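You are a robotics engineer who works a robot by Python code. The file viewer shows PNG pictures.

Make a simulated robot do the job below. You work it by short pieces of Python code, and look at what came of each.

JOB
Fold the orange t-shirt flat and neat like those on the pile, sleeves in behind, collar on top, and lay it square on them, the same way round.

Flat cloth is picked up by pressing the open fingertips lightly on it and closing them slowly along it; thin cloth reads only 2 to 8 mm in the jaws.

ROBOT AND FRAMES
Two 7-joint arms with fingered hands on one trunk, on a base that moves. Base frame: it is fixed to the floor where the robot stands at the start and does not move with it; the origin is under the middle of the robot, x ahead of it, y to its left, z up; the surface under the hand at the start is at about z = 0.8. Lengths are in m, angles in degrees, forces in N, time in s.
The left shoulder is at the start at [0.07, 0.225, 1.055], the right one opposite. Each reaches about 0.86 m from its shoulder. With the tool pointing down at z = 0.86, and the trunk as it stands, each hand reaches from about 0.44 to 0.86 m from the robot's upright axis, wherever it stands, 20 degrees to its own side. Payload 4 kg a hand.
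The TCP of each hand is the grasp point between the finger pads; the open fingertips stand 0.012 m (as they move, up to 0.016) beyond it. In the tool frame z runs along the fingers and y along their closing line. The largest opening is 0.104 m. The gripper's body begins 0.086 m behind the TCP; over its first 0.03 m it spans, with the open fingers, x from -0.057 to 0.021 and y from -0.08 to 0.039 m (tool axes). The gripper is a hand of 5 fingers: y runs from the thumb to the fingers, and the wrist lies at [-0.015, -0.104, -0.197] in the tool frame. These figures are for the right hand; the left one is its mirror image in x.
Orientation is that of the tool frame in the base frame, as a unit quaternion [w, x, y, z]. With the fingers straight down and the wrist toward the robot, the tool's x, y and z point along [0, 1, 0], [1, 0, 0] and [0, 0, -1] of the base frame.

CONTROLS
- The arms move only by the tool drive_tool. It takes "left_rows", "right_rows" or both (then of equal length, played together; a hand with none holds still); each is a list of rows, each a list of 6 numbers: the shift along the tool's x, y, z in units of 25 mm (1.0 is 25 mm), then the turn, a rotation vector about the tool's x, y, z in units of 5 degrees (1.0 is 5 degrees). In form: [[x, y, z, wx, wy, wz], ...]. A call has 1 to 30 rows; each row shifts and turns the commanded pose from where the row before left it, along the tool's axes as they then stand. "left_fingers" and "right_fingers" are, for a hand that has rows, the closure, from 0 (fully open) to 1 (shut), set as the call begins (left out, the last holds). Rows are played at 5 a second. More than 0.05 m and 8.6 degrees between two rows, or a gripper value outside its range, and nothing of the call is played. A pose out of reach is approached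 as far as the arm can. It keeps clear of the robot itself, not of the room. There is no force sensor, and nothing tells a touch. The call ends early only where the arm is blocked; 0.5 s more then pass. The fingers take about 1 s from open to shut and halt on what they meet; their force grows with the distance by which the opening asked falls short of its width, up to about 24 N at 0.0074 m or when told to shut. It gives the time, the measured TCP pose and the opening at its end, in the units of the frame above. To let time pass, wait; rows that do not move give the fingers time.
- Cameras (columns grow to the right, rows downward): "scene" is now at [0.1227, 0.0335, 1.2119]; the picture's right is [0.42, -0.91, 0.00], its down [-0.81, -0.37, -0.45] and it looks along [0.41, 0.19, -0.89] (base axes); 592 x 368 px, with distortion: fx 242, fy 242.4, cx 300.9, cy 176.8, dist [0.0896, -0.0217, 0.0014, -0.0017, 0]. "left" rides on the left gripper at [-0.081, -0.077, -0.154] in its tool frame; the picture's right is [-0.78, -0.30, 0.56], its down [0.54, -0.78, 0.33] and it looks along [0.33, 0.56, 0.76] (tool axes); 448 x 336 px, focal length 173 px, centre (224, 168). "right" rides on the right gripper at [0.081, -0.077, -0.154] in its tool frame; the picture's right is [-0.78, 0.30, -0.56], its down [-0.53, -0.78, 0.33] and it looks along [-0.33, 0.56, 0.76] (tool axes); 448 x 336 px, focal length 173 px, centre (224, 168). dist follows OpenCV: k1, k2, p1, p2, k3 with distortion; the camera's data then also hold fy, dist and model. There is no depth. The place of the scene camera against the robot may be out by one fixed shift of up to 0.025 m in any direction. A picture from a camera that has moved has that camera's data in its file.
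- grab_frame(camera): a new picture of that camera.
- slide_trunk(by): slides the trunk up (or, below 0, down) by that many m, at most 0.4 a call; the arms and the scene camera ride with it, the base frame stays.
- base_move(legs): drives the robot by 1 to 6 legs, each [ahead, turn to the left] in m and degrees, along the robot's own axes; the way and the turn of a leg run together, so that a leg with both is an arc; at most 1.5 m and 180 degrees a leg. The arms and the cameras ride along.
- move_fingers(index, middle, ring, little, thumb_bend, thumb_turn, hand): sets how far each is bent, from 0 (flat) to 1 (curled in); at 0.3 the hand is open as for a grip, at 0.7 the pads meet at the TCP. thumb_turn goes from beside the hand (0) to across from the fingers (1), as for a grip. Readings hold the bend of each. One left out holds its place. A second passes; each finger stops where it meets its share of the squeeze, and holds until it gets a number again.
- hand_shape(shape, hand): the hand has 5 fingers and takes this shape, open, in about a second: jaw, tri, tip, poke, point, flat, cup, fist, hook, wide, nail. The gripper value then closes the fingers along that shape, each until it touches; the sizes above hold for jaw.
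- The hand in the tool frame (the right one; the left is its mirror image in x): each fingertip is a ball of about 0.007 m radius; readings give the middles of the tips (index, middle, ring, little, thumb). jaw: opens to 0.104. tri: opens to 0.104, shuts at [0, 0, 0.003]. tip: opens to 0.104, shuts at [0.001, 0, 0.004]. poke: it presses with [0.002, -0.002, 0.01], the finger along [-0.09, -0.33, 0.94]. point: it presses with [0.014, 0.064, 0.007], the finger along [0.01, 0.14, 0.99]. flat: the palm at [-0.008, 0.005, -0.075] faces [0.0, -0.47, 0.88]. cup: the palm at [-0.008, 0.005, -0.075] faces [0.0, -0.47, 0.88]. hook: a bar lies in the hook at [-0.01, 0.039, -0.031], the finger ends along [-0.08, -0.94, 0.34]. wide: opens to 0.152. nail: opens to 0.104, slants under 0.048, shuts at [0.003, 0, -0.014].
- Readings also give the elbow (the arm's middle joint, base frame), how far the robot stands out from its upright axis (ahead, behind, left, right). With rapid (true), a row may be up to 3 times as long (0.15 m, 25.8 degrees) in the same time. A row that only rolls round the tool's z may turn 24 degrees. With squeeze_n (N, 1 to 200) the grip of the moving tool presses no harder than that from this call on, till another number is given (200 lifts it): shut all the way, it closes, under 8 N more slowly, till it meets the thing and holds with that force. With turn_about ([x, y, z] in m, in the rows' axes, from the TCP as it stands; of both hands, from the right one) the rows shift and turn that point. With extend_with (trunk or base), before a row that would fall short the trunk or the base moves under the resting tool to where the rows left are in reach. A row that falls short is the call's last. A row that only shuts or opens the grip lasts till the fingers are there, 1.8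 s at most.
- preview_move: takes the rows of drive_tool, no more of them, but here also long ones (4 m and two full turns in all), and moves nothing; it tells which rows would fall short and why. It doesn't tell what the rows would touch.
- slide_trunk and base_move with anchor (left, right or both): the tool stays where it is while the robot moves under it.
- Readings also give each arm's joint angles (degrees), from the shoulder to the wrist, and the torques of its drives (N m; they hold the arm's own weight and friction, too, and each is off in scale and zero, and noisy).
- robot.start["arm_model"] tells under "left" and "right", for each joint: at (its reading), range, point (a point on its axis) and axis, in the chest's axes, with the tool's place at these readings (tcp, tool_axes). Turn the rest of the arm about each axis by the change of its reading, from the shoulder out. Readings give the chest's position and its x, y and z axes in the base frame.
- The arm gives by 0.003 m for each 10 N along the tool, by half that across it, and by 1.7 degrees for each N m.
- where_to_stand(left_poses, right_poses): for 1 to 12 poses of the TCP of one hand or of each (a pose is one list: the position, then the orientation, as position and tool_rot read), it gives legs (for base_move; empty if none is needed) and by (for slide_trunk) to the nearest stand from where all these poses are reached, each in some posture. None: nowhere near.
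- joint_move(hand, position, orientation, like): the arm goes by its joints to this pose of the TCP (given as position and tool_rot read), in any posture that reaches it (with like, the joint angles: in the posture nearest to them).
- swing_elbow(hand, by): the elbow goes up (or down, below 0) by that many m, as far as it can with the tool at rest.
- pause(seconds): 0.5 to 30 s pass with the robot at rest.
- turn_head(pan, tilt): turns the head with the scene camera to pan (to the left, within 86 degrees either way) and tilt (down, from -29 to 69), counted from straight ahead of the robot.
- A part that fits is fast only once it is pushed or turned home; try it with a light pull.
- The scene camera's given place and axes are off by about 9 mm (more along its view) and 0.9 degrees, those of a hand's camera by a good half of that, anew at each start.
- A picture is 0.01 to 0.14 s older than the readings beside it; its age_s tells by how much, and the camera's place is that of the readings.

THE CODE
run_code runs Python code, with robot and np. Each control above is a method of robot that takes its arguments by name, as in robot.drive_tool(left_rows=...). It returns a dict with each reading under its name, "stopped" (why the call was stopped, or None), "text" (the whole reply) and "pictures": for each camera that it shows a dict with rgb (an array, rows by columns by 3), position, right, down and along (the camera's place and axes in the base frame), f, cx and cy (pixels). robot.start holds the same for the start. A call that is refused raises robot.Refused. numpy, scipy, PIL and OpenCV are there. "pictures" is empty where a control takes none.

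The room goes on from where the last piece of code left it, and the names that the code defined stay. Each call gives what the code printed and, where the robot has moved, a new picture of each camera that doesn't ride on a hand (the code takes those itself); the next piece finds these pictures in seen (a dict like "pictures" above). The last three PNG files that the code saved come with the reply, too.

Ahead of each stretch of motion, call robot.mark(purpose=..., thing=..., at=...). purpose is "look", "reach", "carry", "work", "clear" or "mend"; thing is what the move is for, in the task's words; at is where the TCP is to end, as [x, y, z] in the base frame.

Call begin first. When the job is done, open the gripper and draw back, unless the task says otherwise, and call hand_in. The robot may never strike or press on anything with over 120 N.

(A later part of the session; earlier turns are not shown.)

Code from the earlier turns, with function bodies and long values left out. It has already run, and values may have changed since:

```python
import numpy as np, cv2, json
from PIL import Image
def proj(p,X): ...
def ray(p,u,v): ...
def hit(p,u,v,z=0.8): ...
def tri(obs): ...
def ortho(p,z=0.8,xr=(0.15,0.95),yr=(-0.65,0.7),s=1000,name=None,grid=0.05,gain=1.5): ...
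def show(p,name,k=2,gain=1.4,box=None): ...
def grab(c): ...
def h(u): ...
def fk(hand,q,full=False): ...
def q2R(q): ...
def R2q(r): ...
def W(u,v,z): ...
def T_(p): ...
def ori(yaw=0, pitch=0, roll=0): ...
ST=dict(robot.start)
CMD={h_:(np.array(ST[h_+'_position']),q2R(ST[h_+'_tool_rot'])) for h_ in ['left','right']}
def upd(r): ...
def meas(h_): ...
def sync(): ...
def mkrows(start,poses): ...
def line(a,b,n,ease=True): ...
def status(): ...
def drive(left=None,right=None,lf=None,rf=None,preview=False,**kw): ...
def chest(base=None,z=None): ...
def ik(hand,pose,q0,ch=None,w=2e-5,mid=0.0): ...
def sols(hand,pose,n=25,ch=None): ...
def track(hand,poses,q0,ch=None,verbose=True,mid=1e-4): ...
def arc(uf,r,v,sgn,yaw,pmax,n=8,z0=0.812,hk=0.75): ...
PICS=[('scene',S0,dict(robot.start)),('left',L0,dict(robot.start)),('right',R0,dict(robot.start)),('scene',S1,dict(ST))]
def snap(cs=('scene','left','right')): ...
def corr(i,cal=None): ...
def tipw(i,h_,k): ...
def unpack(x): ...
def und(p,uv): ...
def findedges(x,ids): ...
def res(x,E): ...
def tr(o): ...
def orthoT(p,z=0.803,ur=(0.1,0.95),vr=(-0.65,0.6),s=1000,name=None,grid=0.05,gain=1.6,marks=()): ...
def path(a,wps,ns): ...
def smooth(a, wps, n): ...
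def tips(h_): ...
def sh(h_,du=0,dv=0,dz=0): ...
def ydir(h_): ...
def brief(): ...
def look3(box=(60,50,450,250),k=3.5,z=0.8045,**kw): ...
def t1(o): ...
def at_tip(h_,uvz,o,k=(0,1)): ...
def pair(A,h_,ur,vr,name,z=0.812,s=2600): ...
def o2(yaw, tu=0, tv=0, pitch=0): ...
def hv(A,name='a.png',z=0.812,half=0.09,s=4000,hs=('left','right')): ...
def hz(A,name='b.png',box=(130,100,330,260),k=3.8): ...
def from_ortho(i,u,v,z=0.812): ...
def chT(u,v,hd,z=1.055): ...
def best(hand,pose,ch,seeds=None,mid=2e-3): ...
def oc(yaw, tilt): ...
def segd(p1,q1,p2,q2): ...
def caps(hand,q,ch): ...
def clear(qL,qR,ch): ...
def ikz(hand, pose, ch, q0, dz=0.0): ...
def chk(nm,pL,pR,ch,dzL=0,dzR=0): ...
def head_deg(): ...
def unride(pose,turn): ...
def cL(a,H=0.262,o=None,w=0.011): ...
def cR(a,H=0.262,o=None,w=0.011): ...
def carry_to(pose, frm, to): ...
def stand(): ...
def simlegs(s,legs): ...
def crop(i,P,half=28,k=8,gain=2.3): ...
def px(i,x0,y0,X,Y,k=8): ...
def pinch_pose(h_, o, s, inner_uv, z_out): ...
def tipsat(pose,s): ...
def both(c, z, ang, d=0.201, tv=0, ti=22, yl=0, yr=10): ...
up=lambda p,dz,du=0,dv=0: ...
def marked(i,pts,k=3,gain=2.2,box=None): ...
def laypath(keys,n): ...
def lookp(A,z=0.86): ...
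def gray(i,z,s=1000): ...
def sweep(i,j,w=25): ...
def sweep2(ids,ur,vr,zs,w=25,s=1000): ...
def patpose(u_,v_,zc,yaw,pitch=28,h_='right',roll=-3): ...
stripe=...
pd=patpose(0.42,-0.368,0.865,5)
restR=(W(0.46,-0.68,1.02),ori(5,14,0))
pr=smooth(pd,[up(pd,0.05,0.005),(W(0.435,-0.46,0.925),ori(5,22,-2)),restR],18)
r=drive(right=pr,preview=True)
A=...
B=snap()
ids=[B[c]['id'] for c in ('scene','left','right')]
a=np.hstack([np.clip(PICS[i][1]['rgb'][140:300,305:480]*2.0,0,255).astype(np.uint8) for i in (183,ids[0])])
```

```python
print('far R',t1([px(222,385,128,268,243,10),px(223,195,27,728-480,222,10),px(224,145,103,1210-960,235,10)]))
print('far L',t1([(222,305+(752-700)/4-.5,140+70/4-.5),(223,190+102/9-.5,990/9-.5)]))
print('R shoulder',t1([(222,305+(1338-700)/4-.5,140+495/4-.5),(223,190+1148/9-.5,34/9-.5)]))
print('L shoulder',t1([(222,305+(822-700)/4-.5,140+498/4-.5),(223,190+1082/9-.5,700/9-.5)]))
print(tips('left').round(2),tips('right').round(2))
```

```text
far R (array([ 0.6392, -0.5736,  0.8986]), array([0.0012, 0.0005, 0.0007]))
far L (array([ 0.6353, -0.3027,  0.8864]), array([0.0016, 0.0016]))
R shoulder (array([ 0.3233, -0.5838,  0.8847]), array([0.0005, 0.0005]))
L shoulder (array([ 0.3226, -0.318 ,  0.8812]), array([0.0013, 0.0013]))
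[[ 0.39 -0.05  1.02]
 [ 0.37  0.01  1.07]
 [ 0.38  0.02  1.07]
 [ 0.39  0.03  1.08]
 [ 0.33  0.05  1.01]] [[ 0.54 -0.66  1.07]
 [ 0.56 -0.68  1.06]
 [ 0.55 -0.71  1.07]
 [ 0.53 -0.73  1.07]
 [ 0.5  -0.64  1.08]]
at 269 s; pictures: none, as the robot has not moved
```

```python
pe=patpose(0.612,-0.538,0.866,3)
pr=smooth(CMD['right'],[up(pe,0.065)],11)+line(up(pe,0.065),pe,6)+[pe]
r=drive(right=pr,preview=True)
if 'short' not in r['text']:
    robot.mark(purpose='work',thing='pat the folded orange t-shirt flat',at=pe[0].tolist())
    drive(right=pr); brief()
    rest2=(W(0.48,-0.67,1.01),ori(5,16,0))
    pr=smooth(pe,[up(pe,0.06),rest2],16)
    r=drive(right=pr,preview=True)
    if 'short' not in r['text']:
        robot.mark(purpose='clear',thing='folded orange t-shirt on the pile',at=rest2[0].tolist())
        drive(right=pr); status()
    A=snap(); lookp(A,z=0.878); stripe(A['scene']['id'])
    ids=[A[c]['id'] for c in ('scene','left','right')]
    Image.fromarray(np.hstack([crop(i,W(0.645,-0.575,0.89),half=24,k=10,gain=2.0) for i in ids])).save('a.png')
```

```text
every row is in reach
right fingertips at the last pose, as now bent (base frame): [[0.736, -0.375, 0.875], [0.751, -0.396, 0.872], [0.748, -0.419, 0.878], [0.728, -0.446, 0.878], [0.686, -0.357, 0.875]]
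left err [ 0.9  0.6 -0.9] gap 0.1035 tips z [1.0208 1.0658 1.0718 1.0787 1.0124] y [ 0.0581 -0.0035 -0.0068 -0.0072 -0.0595] tq [1.81, -0.3, 5.06, -2.31]
right err [-0.4  0.2  3.4] gap 0.0 tips z [0.8796 0.8778 0.8803 0.8815 0.8779] y [0.0968 0.1054 0.0977 0.0751 0.0563] tq [11.7, 3.74, 3.57, 0.96]
every row is in reach
right fingertips at the last pose, as now bent (base frame): [[0.68, -0.527, 1.061], [0.696, -0.546, 1.057], [0.694, -0.57, 1.061], [0.676, -0.598, 1.066], [0.629, -0.512, 1.071]]
left uvz [0.3611 0.0001 1.0193] err mm [ 1.1  0.1 -0.7] rot err 0.34 gap 0.1035 bend [0.3, 0.93, 0.95, 0.96, 0.3, 0.97]
    q [92.8, 101.1, -90.7, 142.6, 98.7, -50.9, -6.6] tq [2.23, -0.51, 5.03, -2.0, 0.25, 0.88, 0.02]
right uvz [ 0.478  -0.67    1.0108] err mm [-2.  -0.   0.8] rot err 0.19 gap 0.0 bend [0.0, 0.0, 0.0, 0.0, 0.32, 0.0]
    q [106.2, 85.3, -112.2, 111.1, 71.0, -32.7, 22.6] tq [10.31, -4.02, 6.7, -0.7, -0.11, 0.84, 0.02]
clock 277.2 stopped None base [0.0339, -0.2013, 2.7] chest z 1.1997
{'scene': 225, 'left': 226, 'right': 227}
225 [(-0.388, 30), (-0.403, 23), (-0.418, 16), (-0.432, 16), (-0.445, 18), (-0.458, 22), (-0.47, 30), (-0.483, 34), (-0.495, 38), (-0.508, 38), (-0.522, 38)]
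at 277 s; pictures: scene, b.png, c.png, a.png
```

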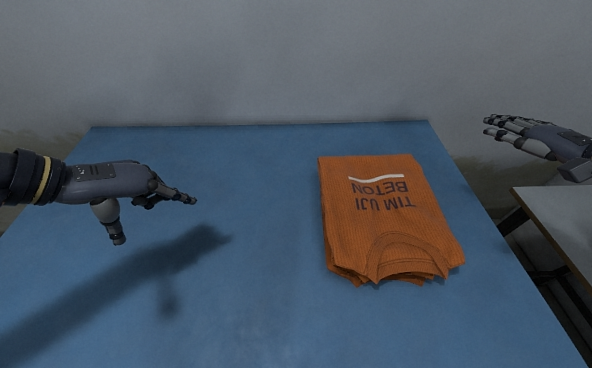

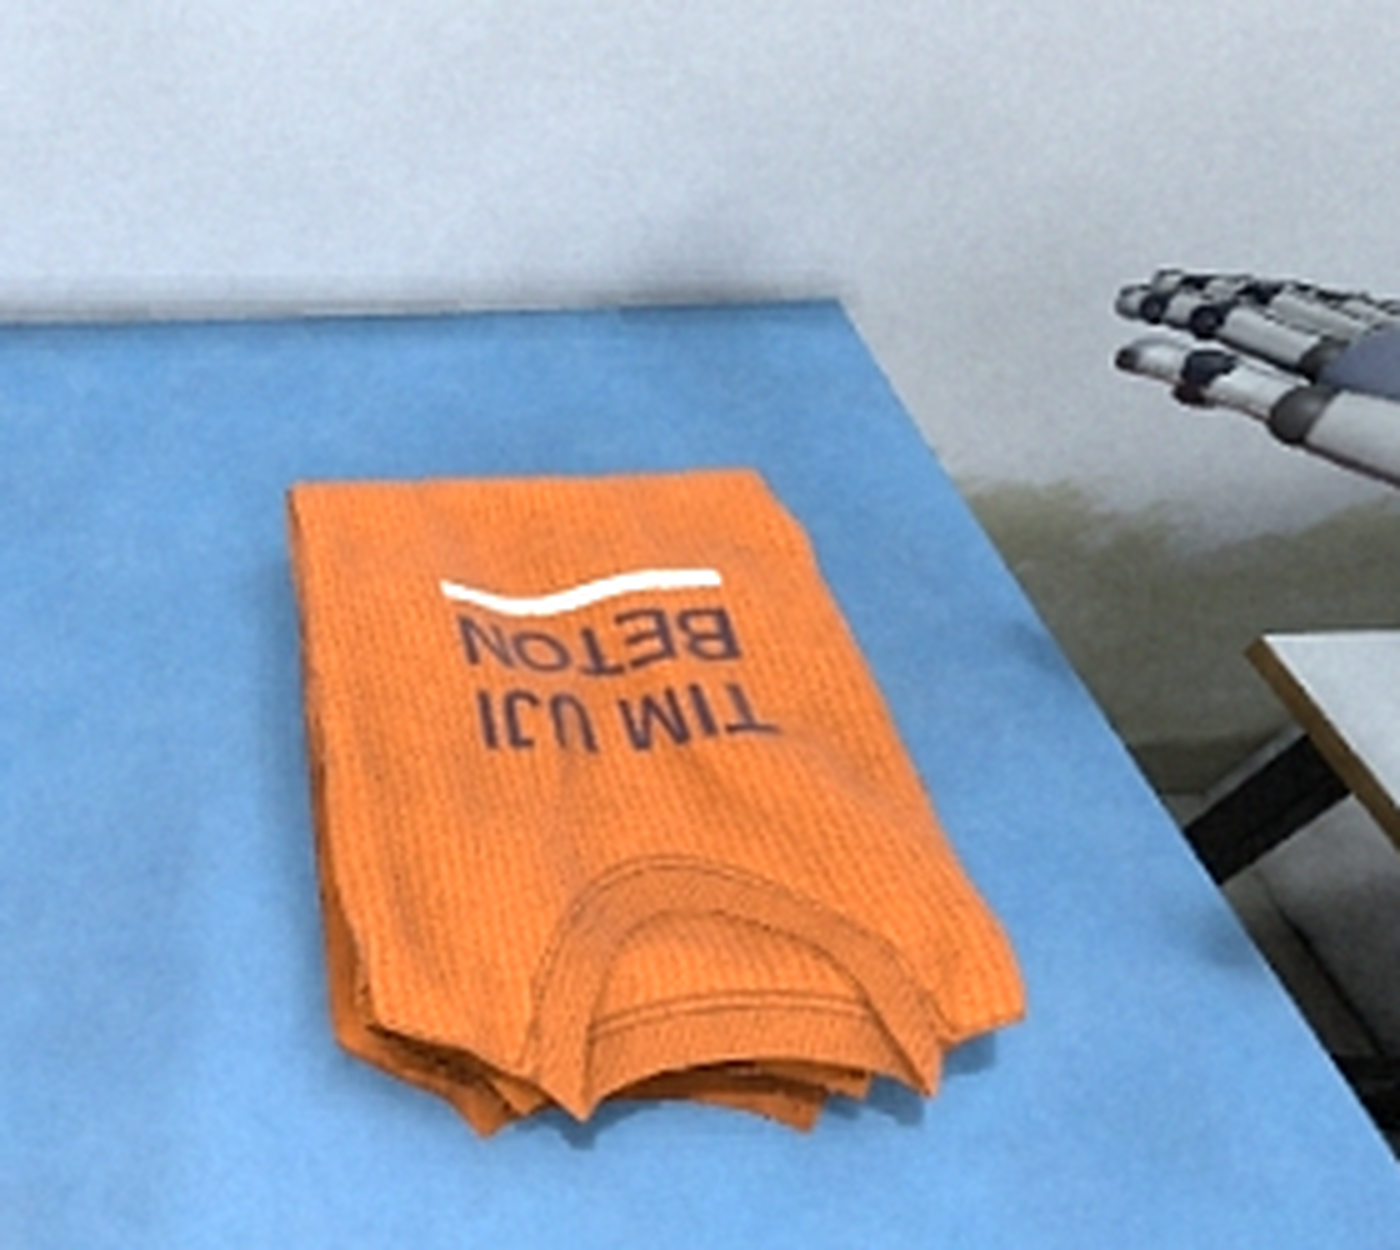

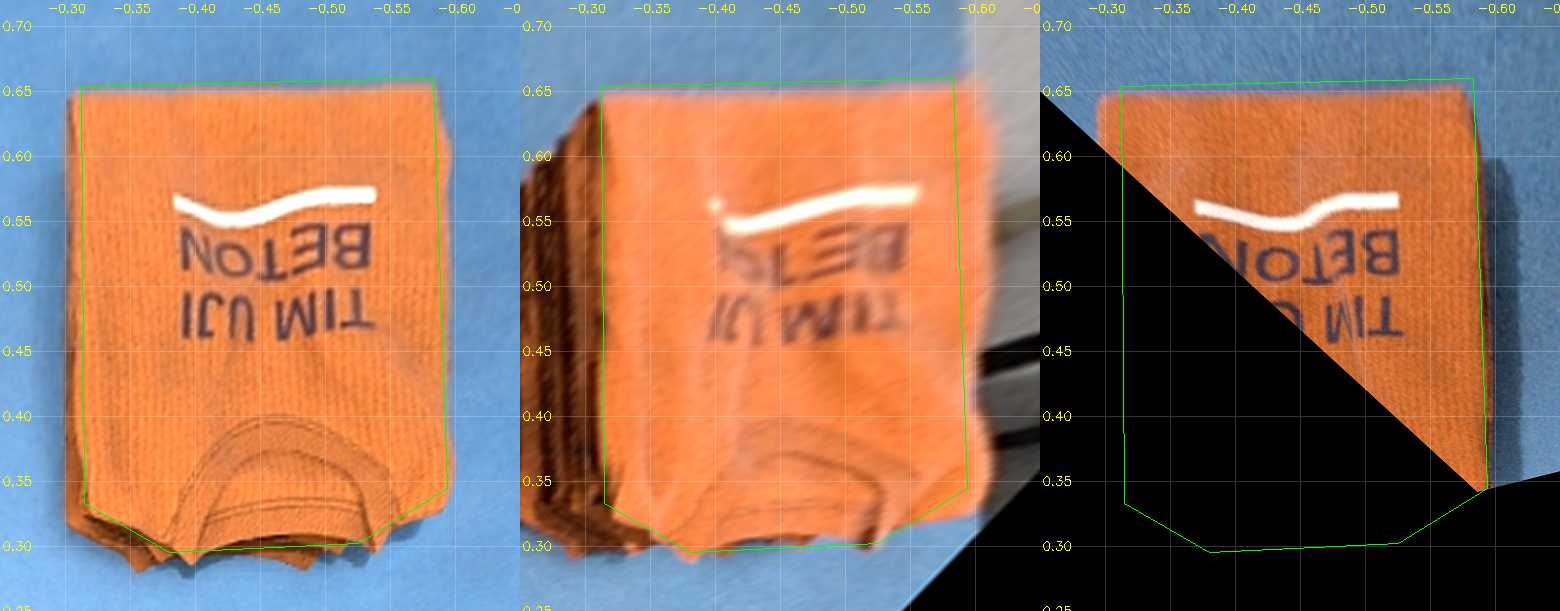

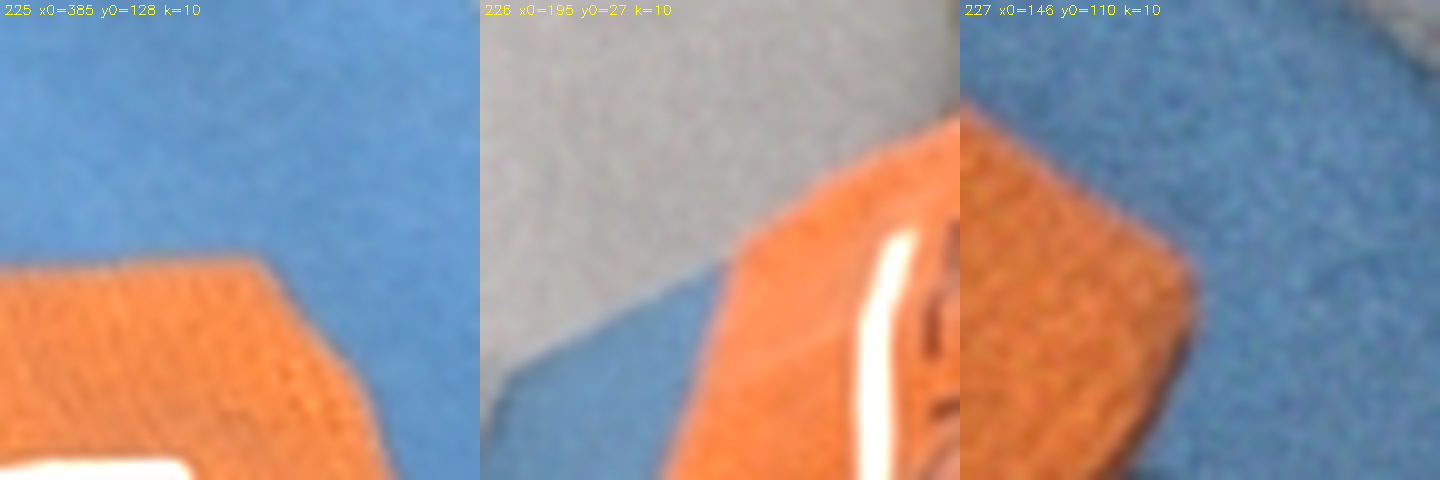

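```python
print('far R',t1([px(225,385,128,260,260,10),px(226,195,27,745-480,240,10),px(227,146,110,1190-960,265,10)]))
robot.mark(purpose='clear',thing='folded orange t-shirt on the pile',at=CMD['right'][0].tolist())
r=upd(robot.hand_shape(shape='jaw',hand='right')); status()
B=snap(('scene',))
print('change',np.abs(B['scene']['rgb'].astype(float)-A['scene']['rgb'])[140:290,310:470].mean())
show(B['scene'],'a.png',k=2.6,gain=1.9)
```

```text
far R (array([ 0.6383, -0.5744,  0.8911]), array([0.0023, 0.0018, 0.0006]))
left uvz [0.3615 0.0003 1.0191] err mm [ 1.5  0.3 -0.9] rot err 0.34 gap 0.1035 bend [0.3, 0.93, 0.95, 0.96, 0.3, 0.97]
    q [92.8, 101.1, -90.7, 142.6, 98.7, -50.9, -6.6] tq [1.89, -0.68, 4.69, -2.2, 0.28, 0.88, -0.02]
right uvz [ 0.4785 -0.6698  1.0103] err mm [-1.5  0.2  0.3] rot err 0.08 gap 0.097 bend [0.31, 0.28, 0.28, 0.29, 0.32, 0.87]
    q [106.2, 85.3, -112.3, 111.1, 70.8, -32.8, 22.8] tq [9.86, -3.75, 6.67, -1.02, -0.21, 0.88, 0.05]
clock 278.1 stopped None base [0.0339, -0.2013, 2.7] chest z 1.1997
{'scene': 228}
change 1.5275277777777778
at 278 s; pictures: scene, a.png
```

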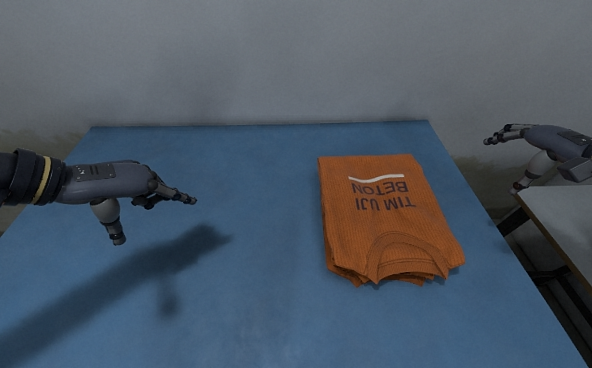

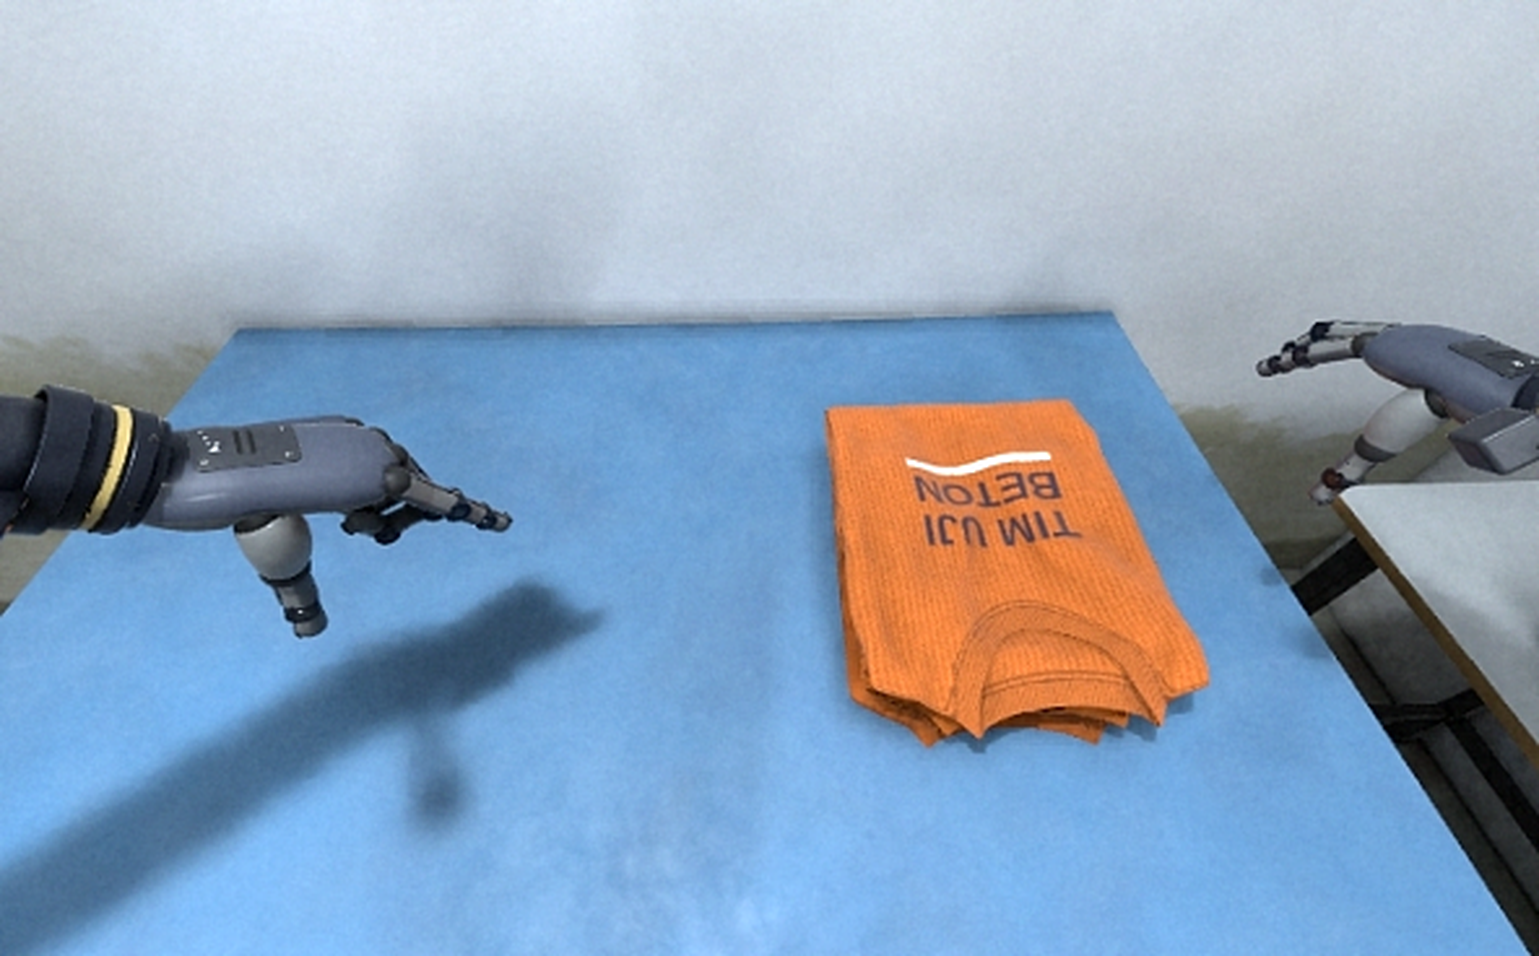

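Request:
hand_in()

```text
Handed in.
```

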